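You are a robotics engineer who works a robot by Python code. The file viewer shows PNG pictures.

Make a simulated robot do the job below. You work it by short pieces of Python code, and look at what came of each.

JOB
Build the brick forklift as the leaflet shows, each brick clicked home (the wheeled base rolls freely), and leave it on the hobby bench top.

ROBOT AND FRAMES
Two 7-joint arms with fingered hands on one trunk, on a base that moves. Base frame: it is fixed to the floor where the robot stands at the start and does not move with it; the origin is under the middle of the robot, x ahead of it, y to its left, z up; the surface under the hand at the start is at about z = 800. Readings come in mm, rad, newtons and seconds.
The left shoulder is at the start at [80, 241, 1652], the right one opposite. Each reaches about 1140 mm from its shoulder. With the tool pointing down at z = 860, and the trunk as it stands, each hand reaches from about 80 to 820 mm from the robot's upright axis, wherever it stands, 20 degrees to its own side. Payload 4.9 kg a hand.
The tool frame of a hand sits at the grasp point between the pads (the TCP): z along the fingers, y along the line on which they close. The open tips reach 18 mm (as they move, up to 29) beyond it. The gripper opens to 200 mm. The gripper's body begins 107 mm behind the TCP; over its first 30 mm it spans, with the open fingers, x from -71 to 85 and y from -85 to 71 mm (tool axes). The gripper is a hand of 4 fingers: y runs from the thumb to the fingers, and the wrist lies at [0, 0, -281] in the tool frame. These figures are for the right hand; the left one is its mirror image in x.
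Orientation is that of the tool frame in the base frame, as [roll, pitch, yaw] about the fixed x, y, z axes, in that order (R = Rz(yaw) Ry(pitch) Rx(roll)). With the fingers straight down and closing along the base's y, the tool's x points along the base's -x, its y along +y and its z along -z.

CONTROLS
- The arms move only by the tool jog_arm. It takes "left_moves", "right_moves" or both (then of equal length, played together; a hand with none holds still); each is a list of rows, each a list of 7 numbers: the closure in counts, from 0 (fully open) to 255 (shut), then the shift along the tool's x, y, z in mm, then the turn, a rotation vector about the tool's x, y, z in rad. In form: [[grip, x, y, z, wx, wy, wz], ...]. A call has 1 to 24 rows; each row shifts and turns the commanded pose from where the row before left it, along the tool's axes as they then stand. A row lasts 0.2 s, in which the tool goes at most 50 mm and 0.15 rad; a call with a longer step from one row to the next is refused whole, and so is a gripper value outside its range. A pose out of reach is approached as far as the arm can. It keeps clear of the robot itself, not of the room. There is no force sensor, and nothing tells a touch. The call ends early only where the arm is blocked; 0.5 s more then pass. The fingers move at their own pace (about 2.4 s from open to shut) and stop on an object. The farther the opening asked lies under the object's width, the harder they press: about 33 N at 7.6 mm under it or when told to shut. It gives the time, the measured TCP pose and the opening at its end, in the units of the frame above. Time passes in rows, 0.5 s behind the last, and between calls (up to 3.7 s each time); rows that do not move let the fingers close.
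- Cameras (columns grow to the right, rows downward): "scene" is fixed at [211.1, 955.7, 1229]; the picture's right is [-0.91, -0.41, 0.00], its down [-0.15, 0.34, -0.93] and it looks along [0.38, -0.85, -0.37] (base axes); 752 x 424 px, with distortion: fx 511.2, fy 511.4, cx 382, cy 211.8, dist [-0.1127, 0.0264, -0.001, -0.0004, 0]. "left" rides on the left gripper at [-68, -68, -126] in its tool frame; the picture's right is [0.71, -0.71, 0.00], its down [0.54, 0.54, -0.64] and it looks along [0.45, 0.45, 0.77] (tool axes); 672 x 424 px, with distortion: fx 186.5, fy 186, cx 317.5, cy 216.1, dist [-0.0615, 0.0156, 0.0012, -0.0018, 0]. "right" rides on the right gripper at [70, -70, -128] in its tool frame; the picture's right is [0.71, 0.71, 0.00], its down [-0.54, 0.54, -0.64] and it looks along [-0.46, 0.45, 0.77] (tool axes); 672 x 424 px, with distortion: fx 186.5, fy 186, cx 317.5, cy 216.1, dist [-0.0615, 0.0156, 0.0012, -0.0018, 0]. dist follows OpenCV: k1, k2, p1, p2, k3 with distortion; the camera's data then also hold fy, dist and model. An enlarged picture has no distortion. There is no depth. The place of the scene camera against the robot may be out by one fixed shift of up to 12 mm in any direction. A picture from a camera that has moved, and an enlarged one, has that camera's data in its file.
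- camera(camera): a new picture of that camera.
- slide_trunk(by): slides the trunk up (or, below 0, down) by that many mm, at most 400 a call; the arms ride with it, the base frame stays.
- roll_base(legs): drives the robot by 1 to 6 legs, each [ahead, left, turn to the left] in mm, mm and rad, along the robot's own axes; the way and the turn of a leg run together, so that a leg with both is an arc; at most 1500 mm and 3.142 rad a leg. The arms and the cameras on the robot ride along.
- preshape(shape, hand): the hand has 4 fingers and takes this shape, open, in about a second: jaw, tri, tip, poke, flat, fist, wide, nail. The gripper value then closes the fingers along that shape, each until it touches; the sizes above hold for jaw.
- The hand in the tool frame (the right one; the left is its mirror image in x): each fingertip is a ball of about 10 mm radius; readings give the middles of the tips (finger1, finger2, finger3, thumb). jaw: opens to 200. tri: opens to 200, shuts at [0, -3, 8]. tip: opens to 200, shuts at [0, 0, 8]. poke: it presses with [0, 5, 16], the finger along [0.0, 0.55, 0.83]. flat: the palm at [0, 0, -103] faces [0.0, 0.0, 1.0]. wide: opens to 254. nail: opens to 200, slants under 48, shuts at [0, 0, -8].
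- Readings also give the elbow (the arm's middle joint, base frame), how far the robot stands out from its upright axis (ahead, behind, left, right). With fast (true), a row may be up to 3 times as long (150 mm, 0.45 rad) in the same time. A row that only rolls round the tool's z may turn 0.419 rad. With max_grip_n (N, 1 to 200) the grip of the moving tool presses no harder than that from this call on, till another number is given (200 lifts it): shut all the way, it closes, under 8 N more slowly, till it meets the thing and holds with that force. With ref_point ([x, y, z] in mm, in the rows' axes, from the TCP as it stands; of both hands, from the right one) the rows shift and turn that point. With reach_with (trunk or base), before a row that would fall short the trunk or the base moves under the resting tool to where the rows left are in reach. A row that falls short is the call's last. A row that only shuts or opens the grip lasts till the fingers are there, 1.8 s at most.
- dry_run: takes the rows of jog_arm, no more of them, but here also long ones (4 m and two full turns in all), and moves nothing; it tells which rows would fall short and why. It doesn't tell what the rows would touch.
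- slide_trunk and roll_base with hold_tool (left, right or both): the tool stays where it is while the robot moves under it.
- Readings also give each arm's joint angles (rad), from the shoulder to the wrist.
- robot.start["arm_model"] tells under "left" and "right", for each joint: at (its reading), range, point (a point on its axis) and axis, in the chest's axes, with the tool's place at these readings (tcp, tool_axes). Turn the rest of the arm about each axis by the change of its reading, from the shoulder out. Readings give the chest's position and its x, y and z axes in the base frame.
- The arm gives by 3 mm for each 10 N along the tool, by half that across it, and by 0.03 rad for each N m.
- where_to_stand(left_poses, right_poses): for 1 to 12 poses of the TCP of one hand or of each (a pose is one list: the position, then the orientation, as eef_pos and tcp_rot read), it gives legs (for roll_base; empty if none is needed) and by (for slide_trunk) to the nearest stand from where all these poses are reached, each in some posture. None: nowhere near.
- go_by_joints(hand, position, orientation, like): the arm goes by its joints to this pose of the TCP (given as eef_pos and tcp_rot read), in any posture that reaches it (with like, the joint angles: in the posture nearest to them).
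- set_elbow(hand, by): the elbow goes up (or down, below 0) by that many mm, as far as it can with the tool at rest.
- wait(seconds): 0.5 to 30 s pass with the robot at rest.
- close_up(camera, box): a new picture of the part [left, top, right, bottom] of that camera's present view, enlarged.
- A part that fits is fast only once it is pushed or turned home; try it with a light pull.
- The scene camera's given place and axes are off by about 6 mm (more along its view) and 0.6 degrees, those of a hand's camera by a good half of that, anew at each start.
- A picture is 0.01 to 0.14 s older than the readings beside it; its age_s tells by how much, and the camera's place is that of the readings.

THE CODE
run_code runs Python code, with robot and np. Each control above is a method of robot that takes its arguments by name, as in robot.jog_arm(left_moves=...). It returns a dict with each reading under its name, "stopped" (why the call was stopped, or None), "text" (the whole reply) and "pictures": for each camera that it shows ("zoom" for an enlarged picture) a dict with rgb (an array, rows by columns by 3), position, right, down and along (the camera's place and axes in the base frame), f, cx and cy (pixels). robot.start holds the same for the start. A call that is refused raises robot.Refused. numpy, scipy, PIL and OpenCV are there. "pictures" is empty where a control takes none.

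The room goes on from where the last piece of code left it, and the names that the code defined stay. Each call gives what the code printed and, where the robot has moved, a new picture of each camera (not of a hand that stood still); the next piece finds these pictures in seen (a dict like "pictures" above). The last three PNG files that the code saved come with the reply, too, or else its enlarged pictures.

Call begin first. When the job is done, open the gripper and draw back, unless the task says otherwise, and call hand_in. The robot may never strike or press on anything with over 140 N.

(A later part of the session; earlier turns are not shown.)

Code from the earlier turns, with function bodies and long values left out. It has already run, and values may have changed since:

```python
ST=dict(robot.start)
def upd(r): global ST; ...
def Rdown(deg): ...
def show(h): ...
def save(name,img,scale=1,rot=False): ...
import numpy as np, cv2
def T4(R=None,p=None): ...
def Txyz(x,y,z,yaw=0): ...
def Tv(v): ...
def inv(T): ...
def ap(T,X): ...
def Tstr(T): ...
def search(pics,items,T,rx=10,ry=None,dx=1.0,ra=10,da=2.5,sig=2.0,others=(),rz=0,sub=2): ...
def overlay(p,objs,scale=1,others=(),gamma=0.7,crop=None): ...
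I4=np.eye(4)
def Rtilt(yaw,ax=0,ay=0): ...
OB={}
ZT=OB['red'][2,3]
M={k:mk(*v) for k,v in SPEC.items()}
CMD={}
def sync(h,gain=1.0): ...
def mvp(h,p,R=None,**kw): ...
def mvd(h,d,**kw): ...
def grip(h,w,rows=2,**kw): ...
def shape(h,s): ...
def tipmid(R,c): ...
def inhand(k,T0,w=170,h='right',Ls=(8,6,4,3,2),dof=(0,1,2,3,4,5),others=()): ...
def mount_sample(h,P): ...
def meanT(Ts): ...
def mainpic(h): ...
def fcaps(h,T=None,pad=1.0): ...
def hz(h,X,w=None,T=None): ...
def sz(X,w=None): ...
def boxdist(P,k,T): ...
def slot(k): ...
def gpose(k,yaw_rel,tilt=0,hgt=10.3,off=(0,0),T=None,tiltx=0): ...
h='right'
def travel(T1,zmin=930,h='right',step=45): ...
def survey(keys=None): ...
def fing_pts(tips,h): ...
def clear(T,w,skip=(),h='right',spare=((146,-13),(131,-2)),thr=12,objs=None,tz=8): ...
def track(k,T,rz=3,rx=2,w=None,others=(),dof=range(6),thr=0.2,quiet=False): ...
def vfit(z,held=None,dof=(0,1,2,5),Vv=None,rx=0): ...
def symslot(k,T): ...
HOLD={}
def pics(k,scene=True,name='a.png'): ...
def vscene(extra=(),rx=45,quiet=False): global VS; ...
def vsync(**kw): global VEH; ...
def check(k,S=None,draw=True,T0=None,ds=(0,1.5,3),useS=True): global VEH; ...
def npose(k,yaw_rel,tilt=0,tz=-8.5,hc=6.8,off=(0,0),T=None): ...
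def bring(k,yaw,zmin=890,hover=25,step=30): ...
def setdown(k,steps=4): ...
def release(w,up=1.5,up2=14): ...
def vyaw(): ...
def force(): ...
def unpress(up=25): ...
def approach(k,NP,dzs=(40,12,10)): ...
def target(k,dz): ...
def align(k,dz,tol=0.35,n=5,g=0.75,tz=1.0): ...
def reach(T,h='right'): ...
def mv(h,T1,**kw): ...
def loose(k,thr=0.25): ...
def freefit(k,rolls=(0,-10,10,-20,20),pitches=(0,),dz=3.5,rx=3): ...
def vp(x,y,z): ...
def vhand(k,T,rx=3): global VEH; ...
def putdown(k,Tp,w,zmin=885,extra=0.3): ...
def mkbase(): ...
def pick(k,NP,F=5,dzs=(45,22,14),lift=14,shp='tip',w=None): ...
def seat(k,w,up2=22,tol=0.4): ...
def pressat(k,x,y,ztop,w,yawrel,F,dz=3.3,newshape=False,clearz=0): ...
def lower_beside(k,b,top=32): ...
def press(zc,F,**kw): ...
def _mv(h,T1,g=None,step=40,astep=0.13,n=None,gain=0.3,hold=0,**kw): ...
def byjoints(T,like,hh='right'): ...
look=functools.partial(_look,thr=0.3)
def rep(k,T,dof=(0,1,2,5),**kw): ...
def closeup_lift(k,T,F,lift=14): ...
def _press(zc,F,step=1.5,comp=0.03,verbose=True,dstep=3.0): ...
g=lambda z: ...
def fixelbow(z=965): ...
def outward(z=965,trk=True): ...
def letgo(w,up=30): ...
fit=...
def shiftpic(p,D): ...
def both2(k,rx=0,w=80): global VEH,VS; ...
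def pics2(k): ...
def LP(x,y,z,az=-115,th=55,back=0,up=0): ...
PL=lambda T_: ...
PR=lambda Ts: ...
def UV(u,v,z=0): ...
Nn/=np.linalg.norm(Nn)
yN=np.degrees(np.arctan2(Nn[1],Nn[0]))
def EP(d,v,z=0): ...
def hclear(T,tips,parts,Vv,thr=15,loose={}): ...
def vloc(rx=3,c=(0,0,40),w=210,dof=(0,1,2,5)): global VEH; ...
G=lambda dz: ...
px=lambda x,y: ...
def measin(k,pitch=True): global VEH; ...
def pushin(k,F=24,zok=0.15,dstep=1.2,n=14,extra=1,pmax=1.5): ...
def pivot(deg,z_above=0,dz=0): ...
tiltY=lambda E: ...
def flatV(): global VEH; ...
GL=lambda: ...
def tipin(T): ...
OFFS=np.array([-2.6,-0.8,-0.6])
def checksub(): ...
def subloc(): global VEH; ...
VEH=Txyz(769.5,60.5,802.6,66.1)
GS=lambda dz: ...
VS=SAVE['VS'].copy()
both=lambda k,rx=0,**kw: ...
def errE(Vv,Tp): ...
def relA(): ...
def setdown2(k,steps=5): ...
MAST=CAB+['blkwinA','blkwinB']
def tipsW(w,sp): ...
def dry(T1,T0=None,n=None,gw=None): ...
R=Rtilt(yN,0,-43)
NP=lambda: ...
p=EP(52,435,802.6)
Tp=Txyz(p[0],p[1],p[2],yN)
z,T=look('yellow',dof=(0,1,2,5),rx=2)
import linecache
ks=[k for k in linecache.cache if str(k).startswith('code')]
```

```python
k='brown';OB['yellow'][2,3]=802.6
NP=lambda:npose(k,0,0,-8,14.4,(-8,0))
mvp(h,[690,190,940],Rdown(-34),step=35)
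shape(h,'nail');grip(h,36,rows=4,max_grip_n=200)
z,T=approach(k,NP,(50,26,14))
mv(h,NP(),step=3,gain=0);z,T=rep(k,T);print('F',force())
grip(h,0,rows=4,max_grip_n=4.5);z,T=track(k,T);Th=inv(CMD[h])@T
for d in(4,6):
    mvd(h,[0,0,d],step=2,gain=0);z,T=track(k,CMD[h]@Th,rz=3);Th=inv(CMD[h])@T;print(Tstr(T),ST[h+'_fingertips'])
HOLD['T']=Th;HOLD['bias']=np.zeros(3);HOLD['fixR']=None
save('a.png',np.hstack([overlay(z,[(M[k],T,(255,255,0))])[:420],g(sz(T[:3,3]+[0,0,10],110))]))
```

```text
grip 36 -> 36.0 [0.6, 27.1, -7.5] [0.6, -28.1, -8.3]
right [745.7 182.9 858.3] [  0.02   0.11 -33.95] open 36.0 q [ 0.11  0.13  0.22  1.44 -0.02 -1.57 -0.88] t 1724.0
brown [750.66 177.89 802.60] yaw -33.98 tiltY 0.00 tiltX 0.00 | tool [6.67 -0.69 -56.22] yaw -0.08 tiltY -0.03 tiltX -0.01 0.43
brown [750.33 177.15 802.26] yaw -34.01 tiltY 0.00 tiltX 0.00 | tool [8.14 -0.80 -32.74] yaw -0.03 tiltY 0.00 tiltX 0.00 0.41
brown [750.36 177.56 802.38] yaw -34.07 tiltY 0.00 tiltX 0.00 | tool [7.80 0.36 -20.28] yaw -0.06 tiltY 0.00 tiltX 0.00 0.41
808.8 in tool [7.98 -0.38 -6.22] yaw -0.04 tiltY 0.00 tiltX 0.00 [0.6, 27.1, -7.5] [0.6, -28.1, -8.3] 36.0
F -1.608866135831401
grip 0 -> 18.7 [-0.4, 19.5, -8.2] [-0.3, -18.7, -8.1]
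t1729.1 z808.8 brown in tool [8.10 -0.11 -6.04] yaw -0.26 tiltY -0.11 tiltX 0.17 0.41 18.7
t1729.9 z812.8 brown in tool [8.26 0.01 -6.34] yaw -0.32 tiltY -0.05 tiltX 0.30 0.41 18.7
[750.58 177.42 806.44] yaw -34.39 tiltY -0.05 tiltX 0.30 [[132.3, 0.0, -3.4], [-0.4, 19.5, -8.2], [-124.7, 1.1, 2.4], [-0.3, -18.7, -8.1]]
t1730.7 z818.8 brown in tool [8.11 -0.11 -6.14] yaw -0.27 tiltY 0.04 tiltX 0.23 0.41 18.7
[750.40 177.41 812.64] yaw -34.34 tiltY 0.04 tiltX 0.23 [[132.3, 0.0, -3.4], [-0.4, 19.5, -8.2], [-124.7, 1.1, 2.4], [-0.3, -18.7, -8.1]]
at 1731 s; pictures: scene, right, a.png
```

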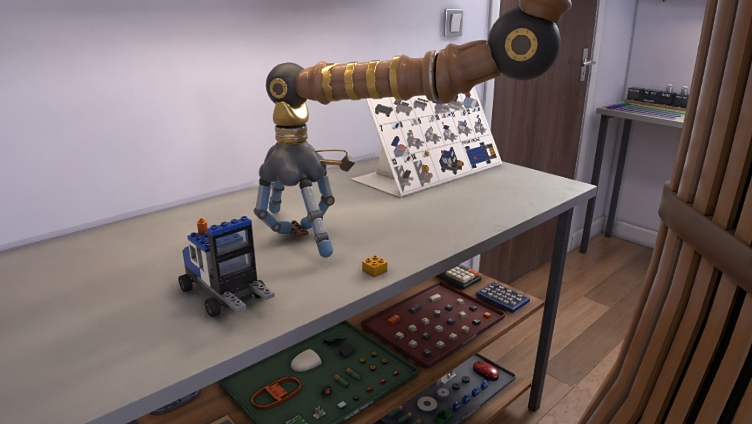

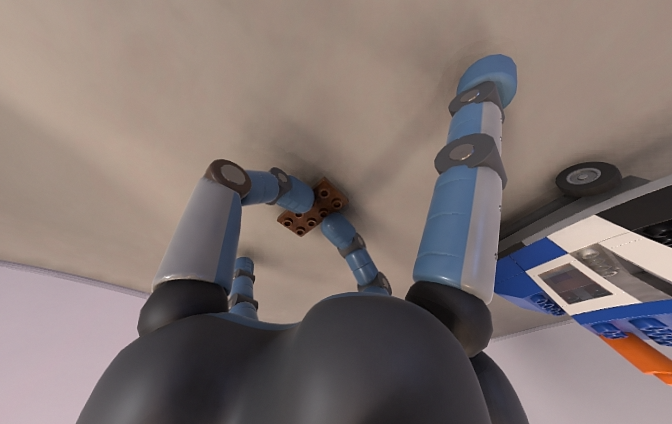

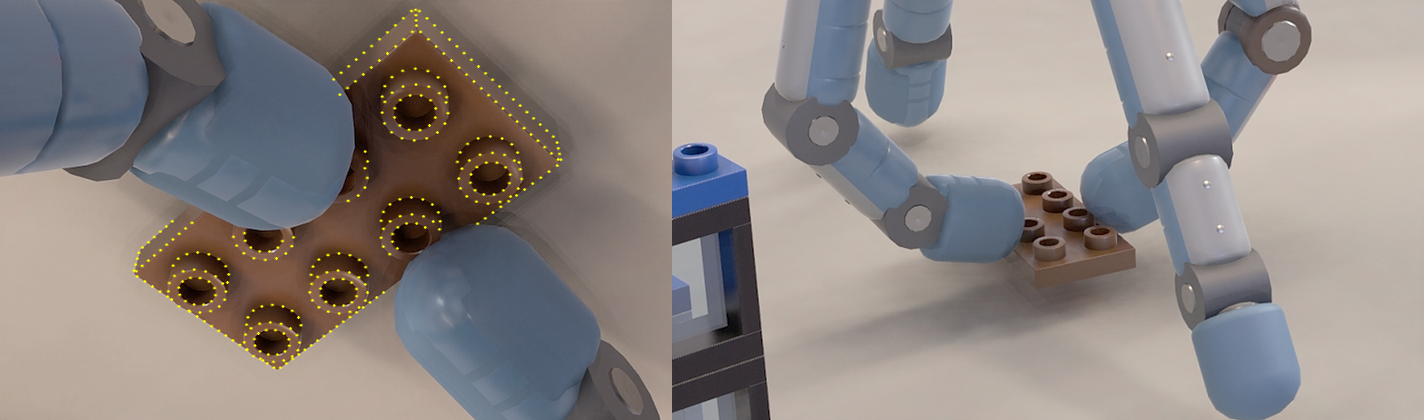

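```python
k='brown';YP=OB['yellow'].copy();SY=Txyz(0,0,19.2,-90)
def tgtY(dz): return T4(None,[0,0,dz])@YP@SY@inv(HOLD['T'])
def relY(rx=0):
    global YP
    z,T=track(k,CMD[h]@HOLD['T'],others=[(M['yellow'],YP)],quiet=True);HOLD['T']=inv(CMD[h])@T
    z2=hz(h,ap(YP,np.array([0,0,12.])),112);Y=YP
    if rx: Y,s=search([z2],[(M['yellow'],I4)],Y,rx,dx=0.6,ra=0,sub=4,others=[(M[k],T)],sig=1.5)
    Y,i=fit([z2],[(M['yellow'],I4)],Y,(0,1,2,5),Ls=(8,6,4,3,2),others=[(M[k],T)],prior=(Y,np.r_[3,3,.6,.05,.05,.05]))
    E=inv(Y@SY)@T;print('t%.0f z%.1f'%(ST['time'],CMD[h][2,3]),'err',Tstr(E),'yel',Tstr(Y)[:36],'sc %.2f'%i['sc'],'ih',HOLD['T'][:3,3]);YP=Y
    HOLD['E']=E;HOLD['z']=(z,z2,T);return E
mvd(h,[0,0,45],step=12);mv(h,tgtY(38),step=22,astep=0.12);show(h);relY(3)
mv(h,tgtY(18),step=6,gain=0);relY(2)
z,z2,T=HOLD['z'];save('a.png',np.hstack([overlay(z2,[(M[k],T,(255,255,0)),(M['yellow'],YP)])[:420],g(sz(YP[:3,3]+[0,0,25],110))]))
```

```text
right [543.  253.7 865.7] [  -0.26    0.06 -112.28] open 18.7 q [ 0.04 -0.27 -0.03  1.86 -0.   -1.59  0.8 ] t 1734.8
t1735 z865.9 err [0.28 0.45 37.44] yaw 0.31 tiltY 0.30 tiltX 0.15 yel [540.44 246.03 802.58] yaw -22.88 ti sc 0.35 ih [-8.39  0.19  6.64]
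t1736 z846.4 err [-0.76 0.43 18.09] yaw -0.33 tiltY 0.10 tiltX 0.08 yel [539.72 245.57 802.58] yaw -22.47 ti sc 0.37 ih [-8.33  0.13  6.55]
at 1737 s; pictures: scene, right, a.png
```

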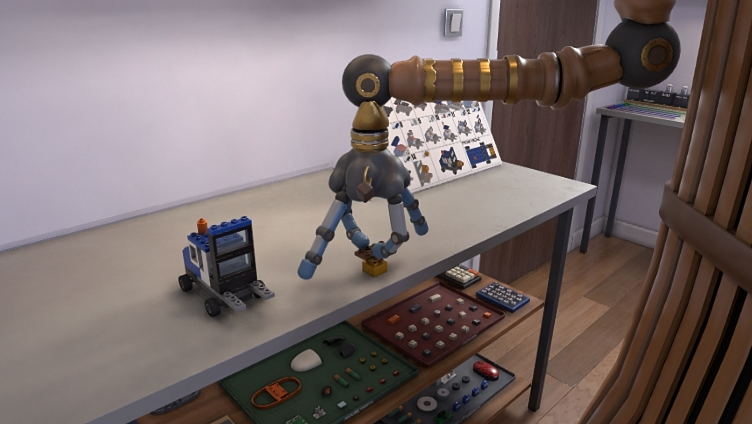

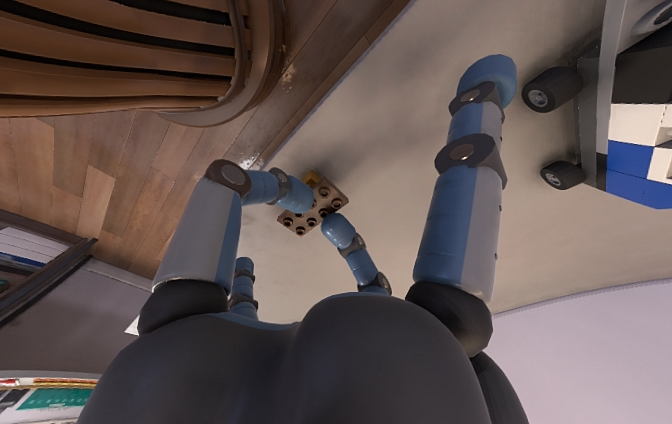

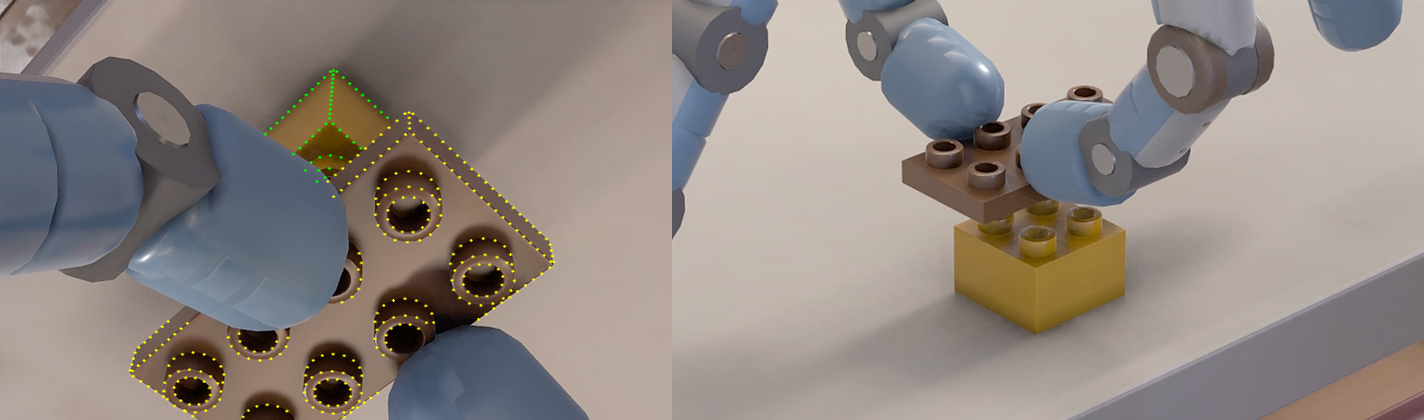

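```python
def relS():
    """both parts in the scene zoom, the hand camera's picture fixing the plate"""
    z,T=track(k,CMD[h]@HOLD['T'],others=[(M['yellow'],YP)],quiet=True);HOLD['T']=inv(CMD[h])@T
    s1=sz(YP[:3,3]+[0,0,20]-OFFS,100)
    Y0=T4(None,-OFFS)@YP;T0=T4(None,-OFFS)@T
    Y,s=search([s1],[(M['yellow'],I4)],Y0,4,dx=0.7,ra=0,sub=4,others=[(M[k],T0)],sig=1.5)
    Y,i=fit([s1],[(M['yellow'],I4)],Y,(0,1,5),Ls=(6,4,3,2),others=[(M[k],T0)])
    s1=shiftpic(s1,T4(None,YP[:3,3]-Y[:3,3]))
    Tp,q=fit([s1],[(M[k],I4)],T,(0,1,5),Ls=(8,6,4,3,2),others=[(M['yellow'],YP)])
    print('  scene: err',Tstr(inv(YP@SY)@Tp),'sc %.2f %.2f'%(i['sc'],q['sc']));return s1,Tp
mv(h,tgtY(8),step=4,gain=0);E=relY();s1,Tp=relS()
mv(h,tgtY(5.5),step=2,gain=0);E=relY();s1,Tp=relS()
z,z2,T=HOLD['z'];save('a.png',np.hstack([overlay(z2,[(M[k],T,(255,255,0)),(M['yellow'],YP)])[:420],overlay(s1,[(M[k],Tp,(255,255,0)),(M['yellow'],YP)])[:420]]))
```

```text
t1737 z836.3 err [-0.37 -0.11 7.81] yaw -0.02 tiltY 0.04 tiltX -1.40 yel [539.78 245.13 802.59] yaw -22.47 ti sc 0.15 ih [-8.35  0.24  6.73]
  scene: err [-1.30 0.38 7.79] yaw 0.07 tiltY 0.14 tiltX -1.44 sc 0.41 0.41
t1738 z833.9 err [1.46 1.74 5.42] yaw -0.34 tiltY -0.08 tiltX -0.21 yel [538.78 247.06 802.55] yaw -22.24 ti sc 0.36 ih [-8.35  0.26  6.87]
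  scene: err [1.14 1.80 5.42] yaw -0.13 tiltY -0.07 tiltX -0.21 sc 0.43 0.42
at 1738 s; pictures: scene, right, a.png
```

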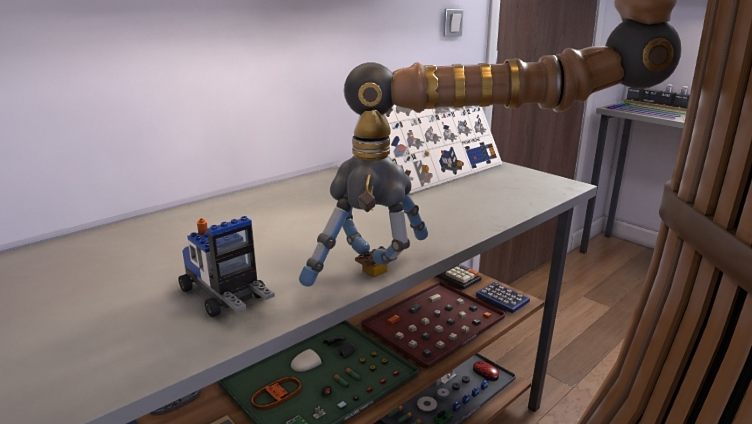

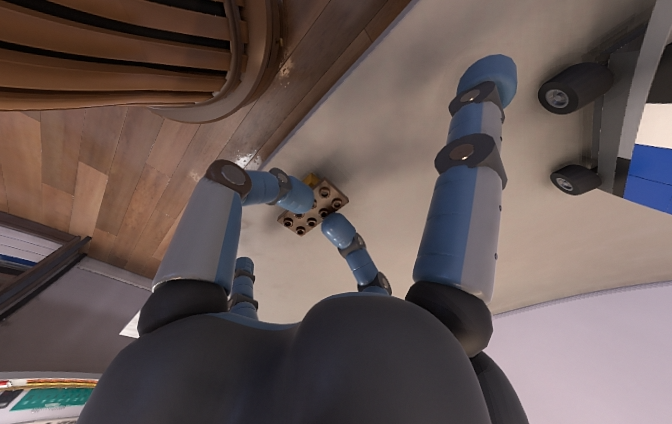

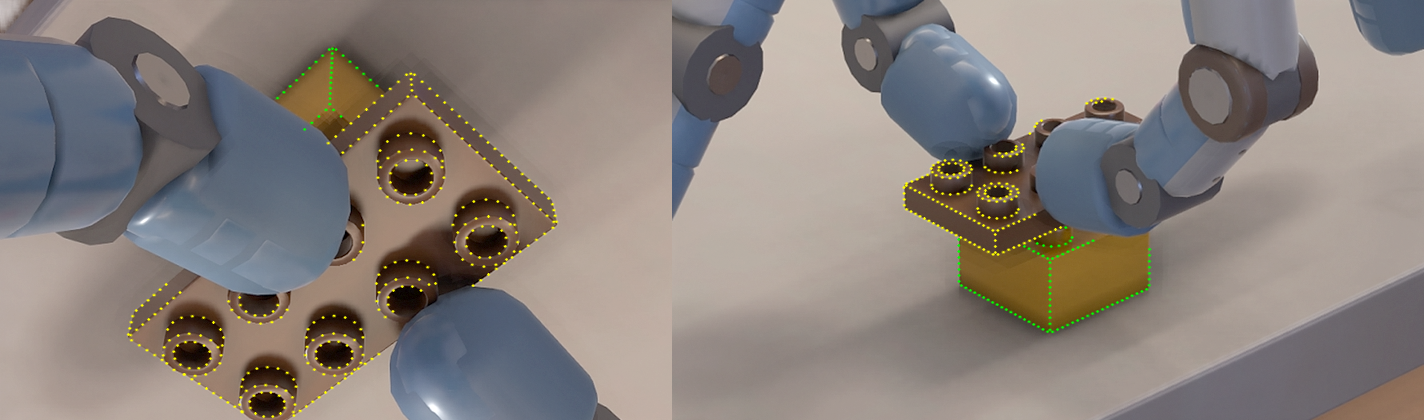

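```python
def errY():
    E=relY();s1,Tp=relS();E2=inv(YP@SY)@Tp;HOLD['s']=(s1,Tp)
    e=(E[:3,3]+E2[:3,3])/2 if np.linalg.norm(E[:2,3]-E2[:2,3])<0.8 else E2[:3,3];return e
e=np.array([1.3,1.77,5.42])
for i in range(4):
    d=-(YP@SY)[:3,:3]@np.r_[e[:2]*0.8,e[2]-5.3];mvd(h,d,gain=0);e=errY()
    if np.hypot(*e[:2])<0.35: break
last=None
for i in range(4):
    d=-(YP@SY)[:3,:3]@np.r_[e[:2]*0.6,0] if np.hypot(*e[:2])>0.35 and e[2]>4.5 else np.zeros(3);d[2]=-0.9
    mvd(h,d,gain=0);e=errY()
    if e[2]<3.5 or(last is not None and last-e[2]<0.25 and e[2]<4.6): break
    last=e[2]
z,z2,T=HOLD['z'];s1,Tp=HOLD['s'];save('a.png',np.hstack([overlay(z2,[(M[k],T,(255,255,0)),(M['yellow'],YP)])[:420],g(s1)]))
```

```text
t1739 z833.8 err [-0.03 -0.90 5.28] yaw -0.30 tiltY -0.06 tiltX -0.21 yel [539.75 246.18 802.57] yaw -22.26 ti sc 0.39 ih [-8.35  0.26  6.86]
  scene: err [-1.10 -1.86 5.29] yaw -0.15 tiltY -0.06 tiltX -0.20 sc 0.40 0.43
t1740 z833.8 err [0.94 1.22 5.32] yaw -0.44 tiltY -0.06 tiltX -0.14 yel [539.20 246.50 802.56] yaw -22.13 ti sc 0.35 ih [-8.35  0.26  6.85]
  scene: err [0.83 1.53 5.31] yaw -0.20 tiltY -0.07 tiltX -0.14 sc 0.42 0.43
t1740 z833.8 err [-0.20 -0.24 5.59] yaw -0.41 tiltY 0.00 tiltX 1.82 yel [539.40 246.00 802.57] yaw -22.05 ti sc 0.37 ih [-8.3   0.28  6.55]
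  scene: err [-1.34 -1.08 5.55] yaw -0.31 tiltY -0.01 tiltX 1.80 sc 0.40 0.44
t1740 z833.6 err [1.11 0.90 5.35] yaw -0.43 tiltY 0.00 tiltX 1.82 yel [539.23 246.33 802.56] yaw -22.03 ti sc 0.35 ih [-8.3   0.28  6.54]
  scene: err [0.31 0.44 5.33] yaw -0.29 tiltY -0.00 tiltX 1.82 sc 0.42 0.44
t1741 z832.7 err [1.32 1.04 4.48] yaw -0.49 tiltY 0.01 tiltX 0.84 yel [539.10 246.75 802.55] yaw -22.05 ti sc 0.39 ih [-8.35  0.4   6.53]
  scene: err [0.85 0.95 4.49] yaw -0.34 tiltY 0.02 tiltX 0.83 sc 0.42 0.43
t1741 z831.8 err [1.65 1.17 3.66] yaw -0.57 tiltY 0.06 tiltX 0.45 yel [539.12 247.10 802.53] yaw -21.96 ti sc 0.33 ih [-8.35  0.43  6.46]
  scene: err [1.70 1.85 3.67] yaw -0.42 tiltY 0.06 tiltX 0.45 sc 0.41 0.43
t1742 z830.9 err [1.66 1.24 3.22] yaw -0.53 tiltY 0.08 tiltX -0.19 yel [539.16 247.11 802.53] yaw -22.06 ti sc 0.39 ih [-8.35  0.53  6.01]
  scene: err [1.94 2.09 3.36] yaw -0.39 tiltY 0.04 tiltX -0.13 sc 0.43 0.42
at 1742 s; pictures: scene, a.png
```

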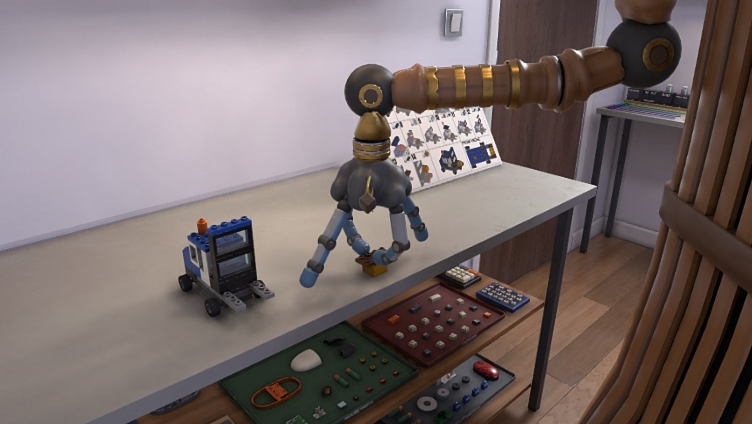

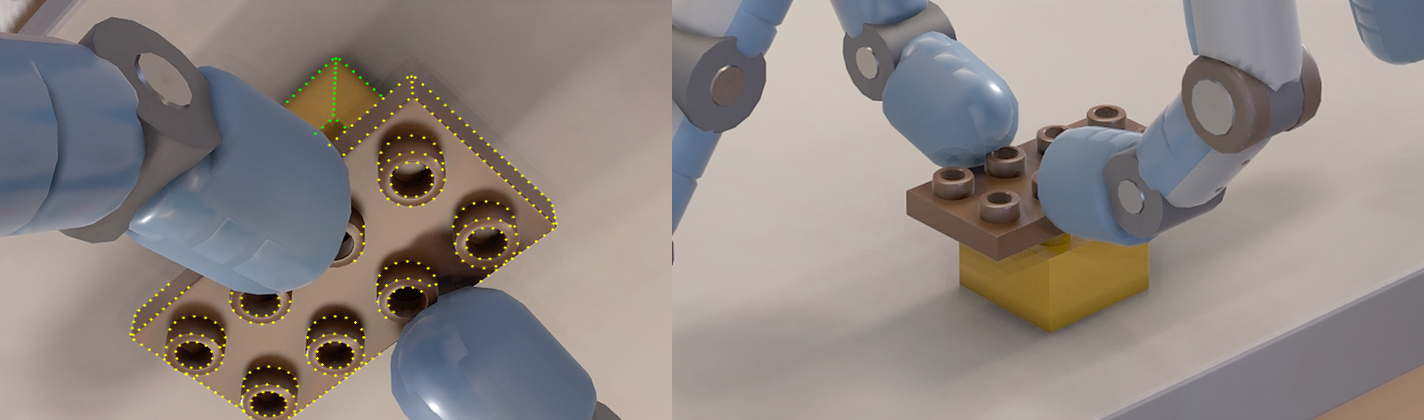

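```python
mvd(h,[0,0,2.2],gain=0);e=errY()
for i in range(5):
    if np.hypot(*e[:2])<0.45: break
    d=-(YP@SY)[:3,:3]@np.r_[e[:2]*0.5,0];mvd(h,d,gain=0);e=errY()
for i in range(3):
    mvd(h,[0,0,-0.9],gain=0);e=errY()
    if e[2]<3.6: break
z,z2,T=HOLD['z'];s1,Tp=HOLD['s'];save('a.png',np.hstack([overlay(z2,[(M[k],T,(255,255,0)),(M['yellow'],YP)])[:420],g(s1)]))
```

```text
t1742 z833.1 err [1.36 0.55 5.27] yaw -0.39 tiltY 0.01 tiltX 0.53 yel [539.73 246.57 802.54] yaw -22.22 ti sc 0.39 ih [-8.33  0.57  6.15]
  scene: err [0.36 -0.33 5.11] yaw -0.27 tiltY 0.07 tiltX 0.44 sc 0.43 0.42
t1742 z833.1 err [0.88 0.86 5.10] yaw -0.53 tiltY -0.10 tiltX 0.72 yel [539.43 246.30 802.54] yaw -22.07 ti sc 0.40 ih [-8.39  0.53  6.32]
  scene: err [-0.07 0.12 5.08] yaw -0.36 tiltY -0.10 tiltX 0.72 sc 0.41 0.43
t1743 z832.2 err [1.09 1.20 4.28] yaw -0.67 tiltY 0.07 tiltX 0.26 yel [539.16 246.69 802.53] yaw -21.98 ti sc 0.36 ih [-8.34  0.48  6.25]
  scene: err [0.69 1.19 4.29] yaw -0.52 tiltY 0.07 tiltX 0.26 sc 0.40 0.43
t1743 z831.3 err [1.54 1.52 3.67] yaw -0.63 tiltY 0.09 tiltX -0.15 yel [539.06 247.21 802.52] yaw -22.00 ti sc 0.36 ih [-8.34  0.52  5.97]
  scene: err [1.53 1.92 3.80] yaw -0.59 tiltY 0.01 tiltX -0.10 sc 0.41 0.42
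t1744 z830.4 err [1.87 1.87 2.92] yaw -0.64 tiltY -0.02 tiltX -0.14 yel [538.88 247.68 802.51] yaw -22.03 ti sc 0.32 ih [-8.31  0.53  5.83]
  scene: err [2.68 3.22 2.92] yaw -0.54 tiltY -0.02 tiltX -0.14 sc 0.41 0.42
at 1744 s; pictures: scene, a.png
```

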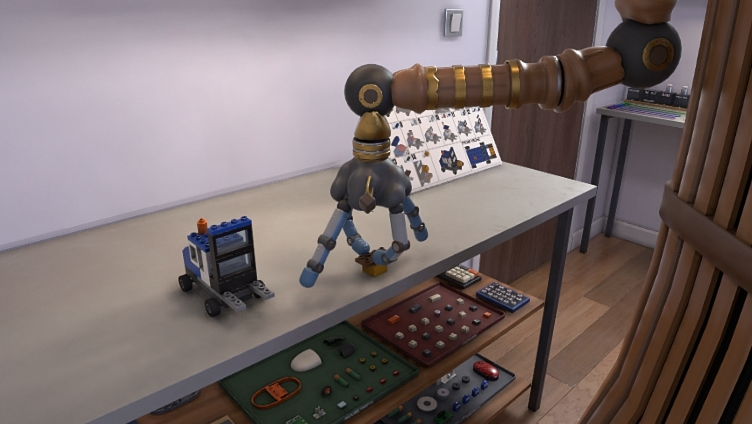

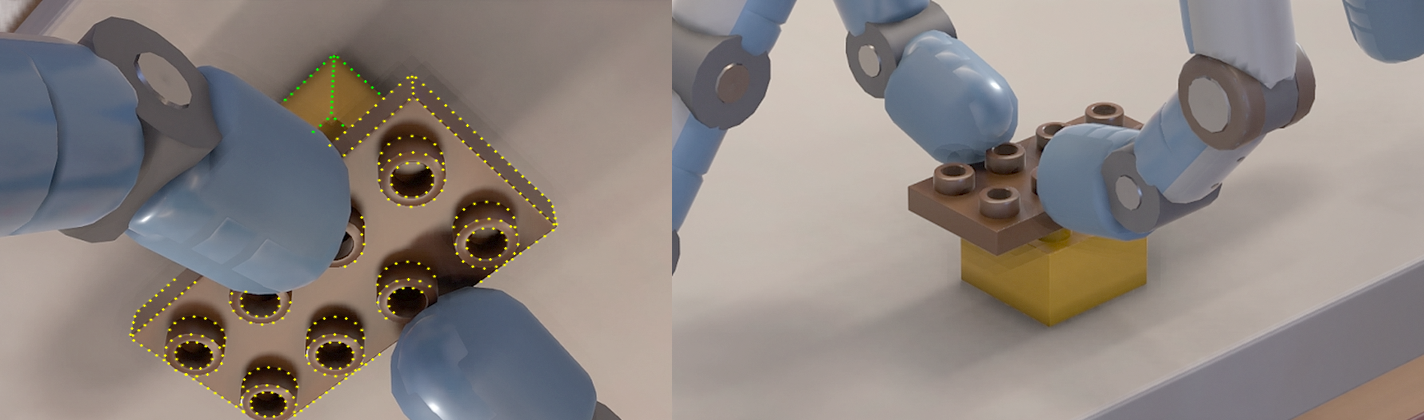

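```python
print(force());mvd(h,[0,0,1.6],gain=0);z,T=track(k,CMD[h]@HOLD['T'])
grip(h,34,rows=3);mvd(h,[0,0,16],step=4,gain=0.3)
z,T=track(k,T,others=[(M['yellow'],YP)]);print(Tstr(T));OB['brown']=T
save('a.png',np.hstack([overlay(z,[(M[k],T,(255,255,0))])[:420],g(sz(YP[:3,3]+[0,0,20],100))]))
```

```text
5.4298902125837385
t1743.9 z832.0 brown in tool [8.30 0.51 -5.91] yaw -0.32 tiltY 0.56 tiltX -1.07 0.44 20.2
grip 34 -> 34.4 [-0.5, 27.0, -7.5] [0.4, -26.9, -8.8]
t1746.8 z847.7 brown in tool [8.00 1.40 -21.84] yaw 3.54 tiltY 0.51 tiltX -1.02 0.43 34.4
[541.37 245.15 825.95] yaw -108.76 tiltY -0.12 tiltX -0.13
at 1747 s; pictures: scene, right, a.png
```

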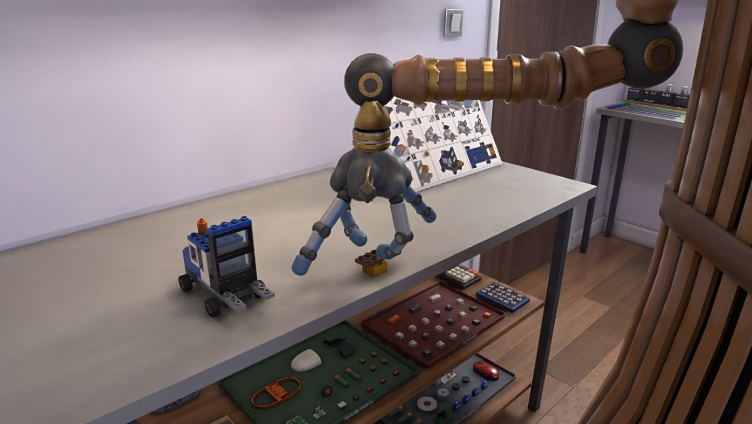

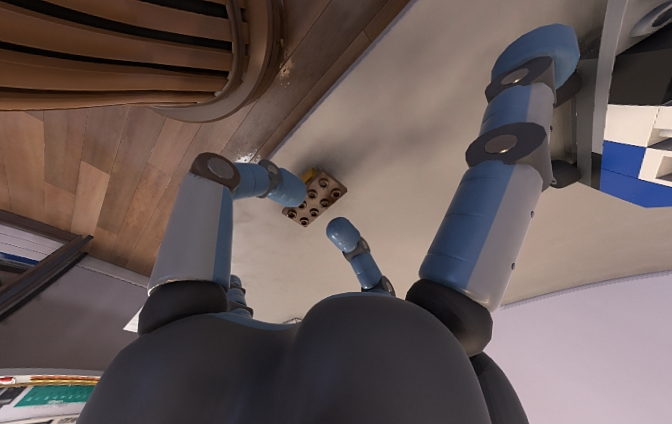

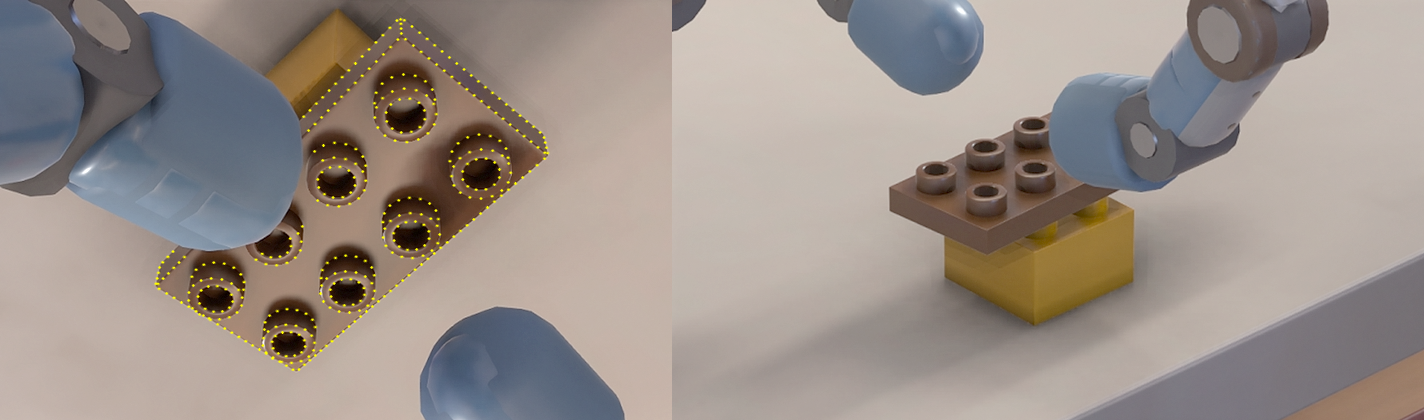

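```python
mvd(h,[0,0,85],step=20);shape(h,'tip');grip(h,78,rows=3,max_grip_n=200)
NP=lambda:gpose('brown',90,-43,3.0,(0,6))
T1=NP();mvp(h,T1[:3,3]+[0,0,95],Rdown(-18.8),step=25,astep=0.13)
print(dry(T4(None,[0,0,60])@T1))
mv(h,T4(None,[0,0,60])@T1,step=20,astep=0.1);show(h);print(ST['right_elbow'])
z,T=look(k,dof=(0,1,2,5),rx=4);OB[k]=T
mv(h,T4(None,[0,0,25])@NP(),step=8,gain=0);z,T=look(k,dof=(0,1,2,5),rx=3);OB[k]=T
save('a.png',np.hstack([overlay(z,[(M[k],T,(255,255,0))])[:420],g(sz(T[:3,3]+[0,0,10],160))]))
```

```text
grip 78 -> 75.7 [-0.4, 47.7, 7.4] [-0.4, -47.6, 7.9]
every row is in reach
right fingertips at the last pose, as now bent (base frame): [[433.0, 282.0, 804.0], [563.0, 289.0, 889.0], [635.0, 213.0, 1004.0], [532.0, 198.0, 889.0]]
right [541.8 246.2 894.5] [ -0.15 -43.14 -18.77] open 76.0 q [-0.36 -0.5  -0.11  1.9  -0.81 -1.22 -0.14] t 1757.0
[113.8, -5.1, 1210.8]
brown [539.73 245.80 825.80] yaw -108.80 tiltY -0.12 tiltX -0.13 | tool [-48.61 -0.22 -48.87] yaw -89.94 tiltY -0.07 tiltX -43.18 0.43
brown [539.07 245.84 825.39] yaw -109.00 tiltY -0.12 tiltX -0.13 | tool [-24.23 -0.18 -24.23] yaw -90.06 tiltY -0.22 tiltX -43.13 0.41
at 1758 s; pictures: scene, right, a.png
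```

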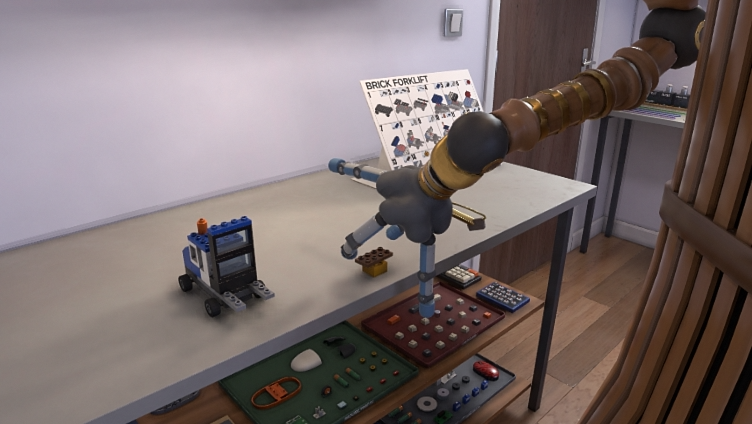

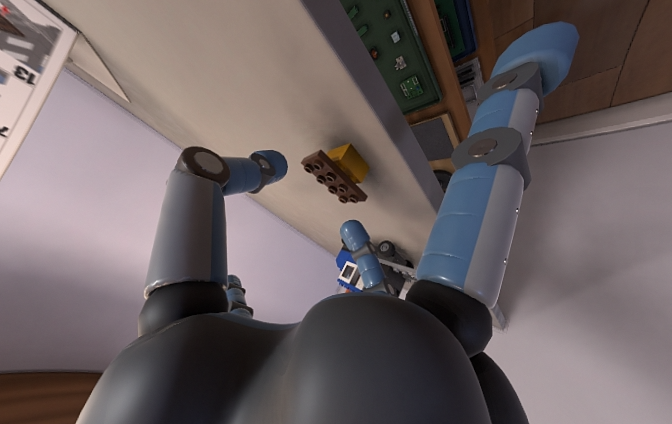

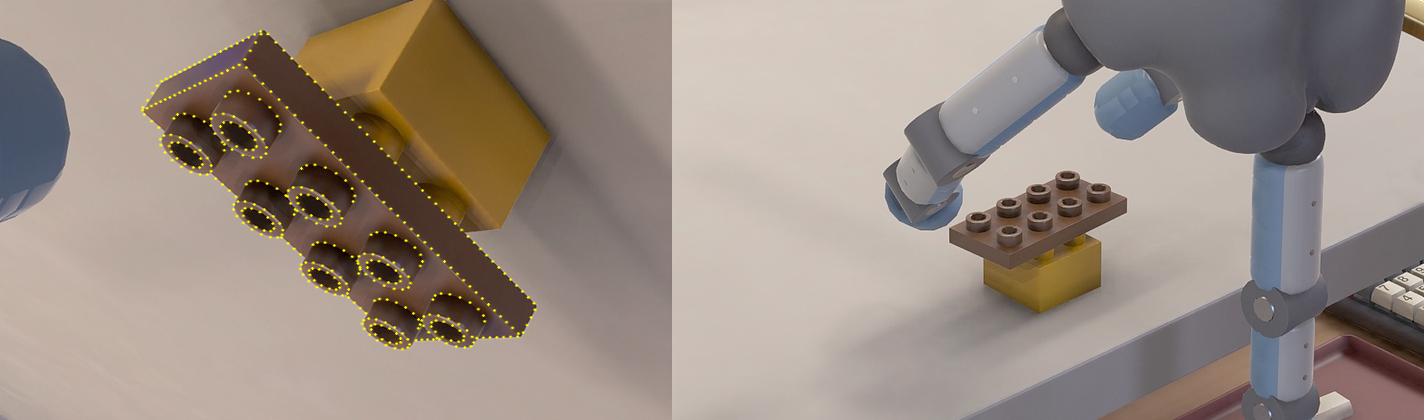

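```python
mv(h,T4(None,[0,0,9])@NP(),step=5,gain=0);z,T=look(k,dof=(0,1,2,5),rx=2);OB[k]=T;print(tipin(T))
for i in range(3):
    mv(h,NP(),step=3,gain=0);z,T=look(k,dof=(0,1,2,5),rx=1.5);OB[k]=T;e=tipin(T)-[0,6,3];print('tip mid in plate',tipin(T),ST[h+'_fingertips'])
    if abs(e[2])<0.5 and abs(e[0])<0.8: break
save('a.png',np.hstack([overlay(z,[(M[k],T,(255,255,0))])[:420],g(sz(T[:3,3]+[0,0,5],110))]))
```

```text
brown [539.95 245.65 825.61] yaw -109.45 tiltY -0.12 tiltX -0.13 | tool [-11.77 0.10 -13.12] yaw -90.25 tiltY -0.40 tiltX -43.13 0.42
[ 0.08  5.09 11.78]
brown [539.99 244.99 824.60] yaw -109.41 tiltY -0.12 tiltX -0.13 | tool [-6.93 -0.62 -7.00] yaw -89.89 tiltY -0.06 tiltX -43.13 0.37
tip mid in plate [-0.6   5.74  4.01] [[145.9, 0.4, -13.2], [-0.4, 47.7, 7.4], [-145.9, -0.2, -13.4], [-0.4, -47.6, 7.9]]
brown [540.33 245.26 825.46] yaw -109.44 tiltY -0.12 tiltX -0.13 | tool [-5.67 0.36 -5.61] yaw -89.94 tiltY -0.11 tiltX -43.13 0.37
tip mid in plate [0.37 5.78 2.13] [[145.9, 0.4, -13.2], [-0.4, 47.7, 7.4], [-145.9, -0.2, -13.4], [-0.4, -47.6, 7.9]]
brown [539.85 245.78 824.96] yaw -109.48 tiltY -0.12 tiltX -0.13 | tool [-7.23 0.33 -6.03] yaw -89.95 tiltY -0.12 tiltX -43.13 0.38
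tip mid in plate [0.33 6.62 3.5 ] [[145.9, 0.4, -13.2], [-0.4, 47.7, 7.4], [-145.9, -0.2, -13.4], [-0.4, -47.6, 7.9]]
at 1761 s; pictures: scene, right, a.png
```

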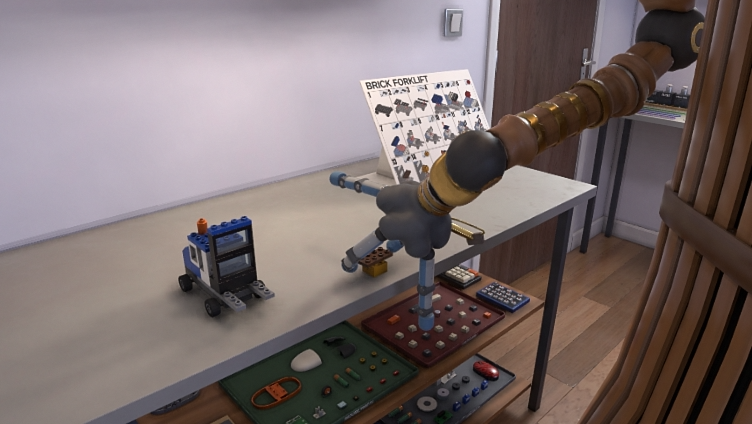

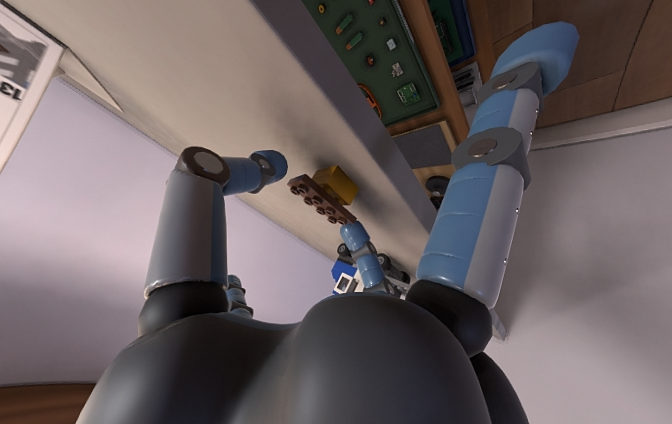

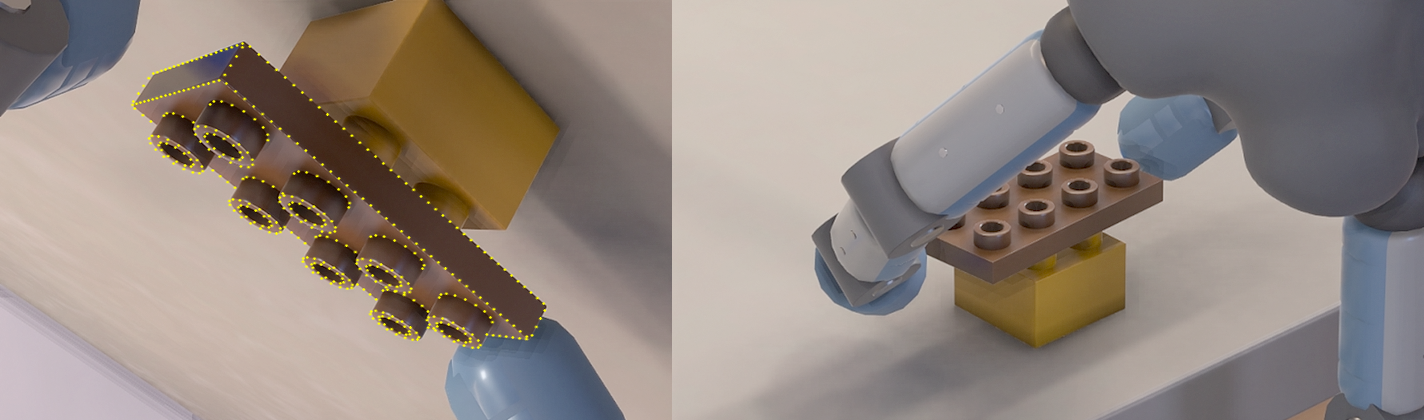

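```python
grip(h,0,rows=4,max_grip_n=3.2);z,T=track(k,T);Th=inv(CMD[h])@T;print(Tstr(T),tipin(T),ST[h+'_fingertips'])
for d in(3,6):
    mvd(h,[0,0,d],step=2,gain=0);z,T=track(k,CMD[h]@Th,rz=3);Th=inv(CMD[h])@T;print(Tstr(T),tipin(T),ST[h+'_fingertips'])
upd(robot.wait(seconds=3));z,T=track(k,CMD[h]@Th,rz=3);Th=inv(CMD[h])@T;print(Tstr(T),tipin(T),ST[h+'_fingertips'])
HOLD['T']=Th;HOLD['bias']=np.zeros(3);HOLD['fixR']=None
save('a.png',np.hstack([overlay(z,[(M[k],T,(255,255,0))])[:420],g(sz(T[:3,3]+[0,0,0],110))]))
```

```text
grip 0 -> 58.9 [0.4, 39.0, 7.4] [-0.2, -40.2, 7.3]
t1763.1 z834.3 brown in tool [-7.28 -1.01 -5.75] yaw -90.16 tiltY 0.42 tiltX -42.66 0.39 58.9
[539.19 244.59 825.13] yaw -109.27 tiltY 0.42 tiltX 0.34 [-1.02  6.88  3.27] [[134.3, 0.5, -4.4], [0.4, 39.0, 7.4], [-132.0, 0.1, -1.8], [-0.2, -40.2, 7.3]]
t1763.7 z837.3 brown in tool [-7.19 -0.96 -5.86] yaw -90.03 tiltY 0.72 tiltX -42.54 0.43 58.9
[539.34 244.60 828.11] yaw -108.97 tiltY 0.55 tiltX 0.46 [-0.93  6.75  3.27] [[131.3, -0.5, -2.0], [0.4, 39.0, 7.4], [-130.8, -0.3, -2.1], [-0.2, -40.2, 7.3]]
t1764.6 z843.3 brown in tool [-7.17 -0.92 -5.92] yaw -90.02 tiltY 0.78 tiltX -42.56 0.45 58.9
[539.40 244.62 834.08] yaw -108.92 tiltY 0.59 tiltX 0.44 [-0.89  6.7   3.31] [[131.3, -0.5, -2.0], [0.4, 39.0, 7.4], [-130.8, -0.3, -2.1], [-0.2, -40.2, 7.3]]
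t1767.6 z843.3 brown in tool [-7.18 -0.63 -5.75] yaw -90.05 tiltY 0.42 tiltX -42.53 0.45 59.2
[539.39 244.92 834.20] yaw -109.19 tiltY 0.34 tiltX 0.47 [-0.62  6.81  3.19] [[131.3, -0.5, -2.0], [-0.5, 39.8, 7.9], [-130.8, -0.3, -2.1], [-0.1, -39.0, 8.3]]
at 1768 s; pictures: scene, right, a.png
```

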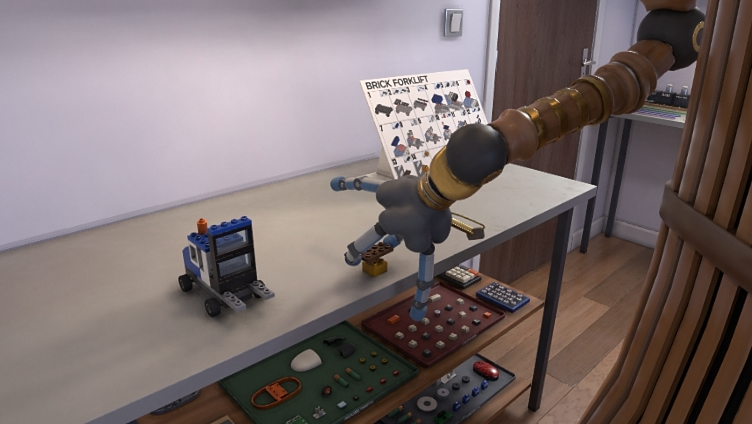

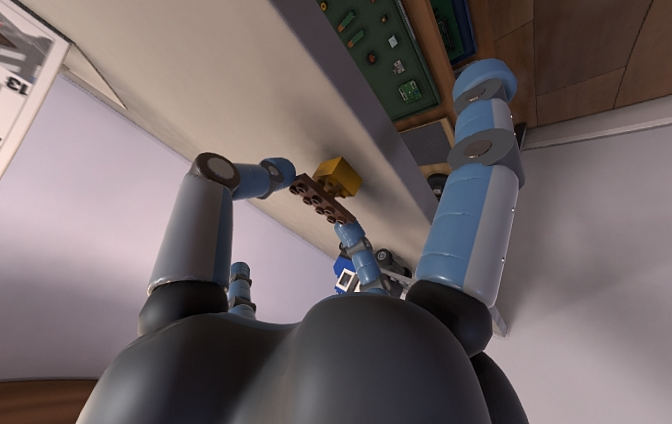

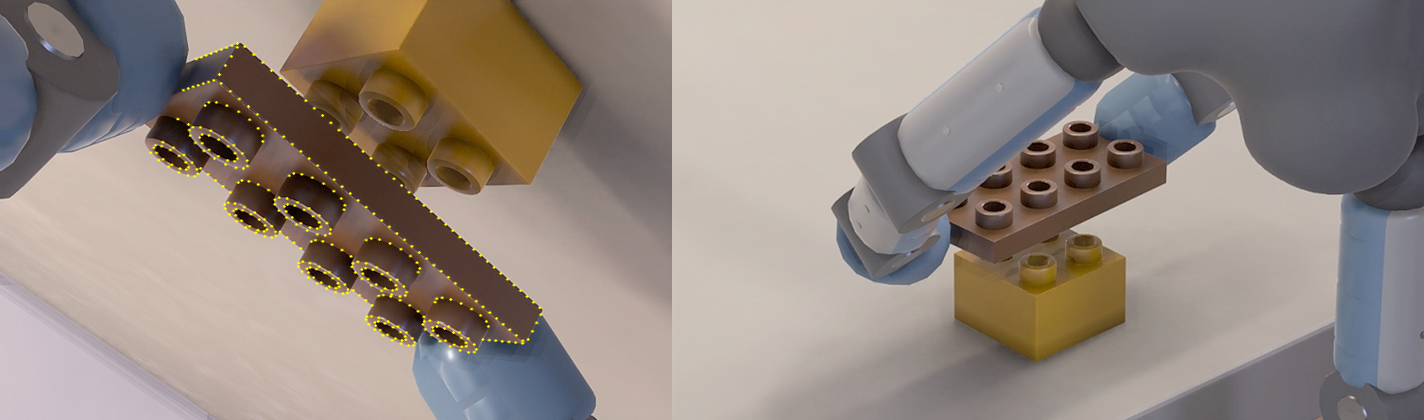

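```python
mvd(h,[0,0,55],step=12)
vsync();S=slot(k);c=[S@Txyz(0,0,0,180*i) for i in range(2)]
HOLD['S']=max(c,key=lambda S:(VEH@S@inv(HOLD['T']))[:3,0]@CMD[h][:3,0])
T1=T4(None,-8*Nn)@target(k,45);T0=CMD[h].copy();tp=ST[h+'_fingertips']
for s in np.linspace(0,1,9):
    Ti=T4(T1[:3,:3],T0[:3,3]*(1-s)+T1[:3,3]*s);print(round(s,2),hclear(Ti,tp,MAST+['grayA','grayB'],VEH,thr=25))
for dz in (45,25,12,3.3): print(dz,hclear(target(k,dz),tp,MAST+['grayA','grayB'],VEH,thr=16))
print(T0[:3,3],T1[:3,3],dry(T1))
```

```text
scene veh [732.61 422.54 834.80] yaw 157.88 tilt moved [-0.1   0.03] 0.47
0.0 {}
0.12 {}
0.25 {}
0.38 {}
0.5 {}
0.62 {}
0.75 {'f:blkwinA': 23.7, 'f:blkwinB': 24.7}
0.88 {'f:blkwinA': 22.9, 'f:blkwinB': 24.1}
1.0 {'f:blkwinA': 23.3, 'f:blkwinB': 24.5, 't:blkwinA': 23.2, 't:blkwinB': 24.4}
45 {'f:blkwinA': 15.6, 't:blkwinA': 15.4}
25 {'f:blkwinA': 15.6, 'f:grayA': 15.3, 't:blk24': 15.9, 't:blkwinA': 15.4, 't:grayB': 14.7}
12 {'f:blk24': 15.6, 'f:blkwinA': 15.9, 'f:grayA': 3.7, 't:blk24': 15.4, 't:blkwinA': 15.7, 't:grayB': 2.5}
3.3 {'f:blk24': 15.6, 'f:grayA': -1.6, 's-:orange': 11.3, 's-:blkwinB': 9.6, 't:blk24': 15.4, 't:grayB': -3.6}
[541.16 245.12 898.51] [635.25 461.08 894.99] every row is in reach
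right fingertips at the last pose, as now bent (base frame): [[546.0, 498.0, 808.0], [657.0, 495.0, 889.0], [724.0, 425.0, 985.0], [626.0, 423.0, 890.0]]
at 1769 s; pictures: scene, right, 4305_zoom.png
```

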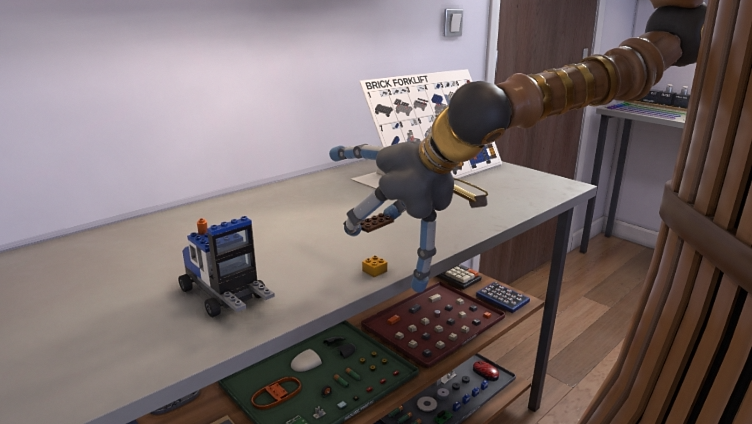

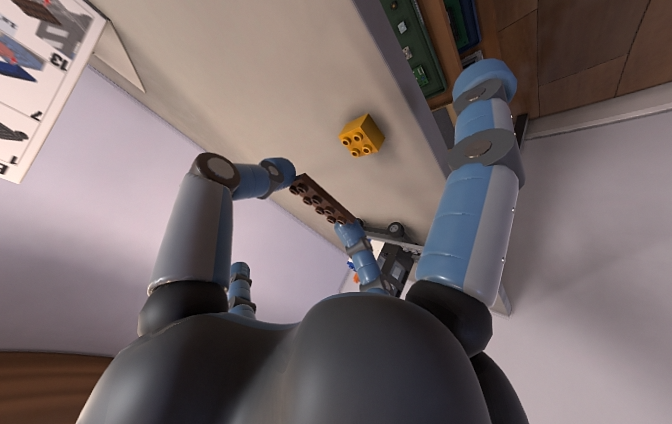

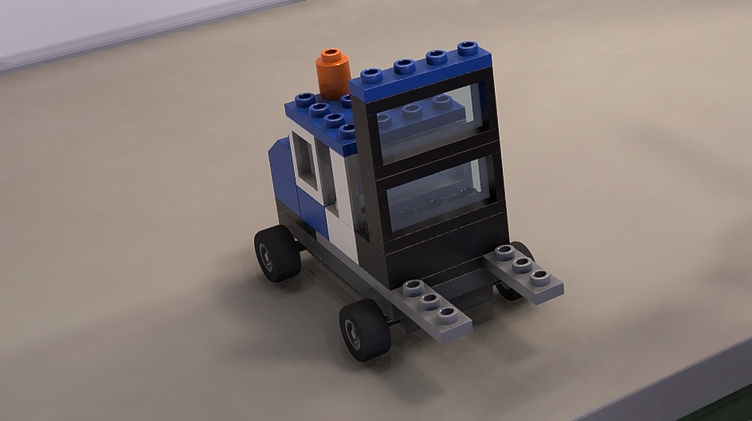

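```python
mv(h,T1,step=18,astep=0.1);show(h)
vsync(extra=[(M[k],CMD[h]@HOLD['T'])],rx=10)
both=lambda k,rx=0,**kw:both2(k,rx=rx,w=120)
E=both(k,rx=3)
mv(h,target(k,25),step=6,gain=0);E=both(k,rx=2);pics2(k)
save('b.png',g(sz(VS[:3,3]+[-40,15,70],220)))
```

```text
right [636.  461.  893.8] [ -0.38 -42.46 -22.15] open 59.2 q [-0.38  0.05 -0.29  1.44 -0.73 -1.46 -0.01] t 1773.0
scene veh [732.54 422.57 834.80] yaw 157.89 tilt moved [0.07 0.  ] 0.4
t1773 z894.6 err2 [5.04 0.50 44.14] yaw 0.23 tiltY 0.22 tiltX -0.05 | ih [ 7.19 -0.55  5.94] sc 0.37 0.37 0.41 F -3 veh [727.8  423.27 834.55]
t1774 z875.5 err2 [0.15 -0.80 26.75] yaw 0.33 tiltY 0.09 tiltX 0.09 | ih [ 7.31 -0.62  5.77] sc 0.33 0.35 0.42 F 5 veh [727.17 421.9  832.84]
at 1774 s; pictures: scene, right, a.png, b.png
```

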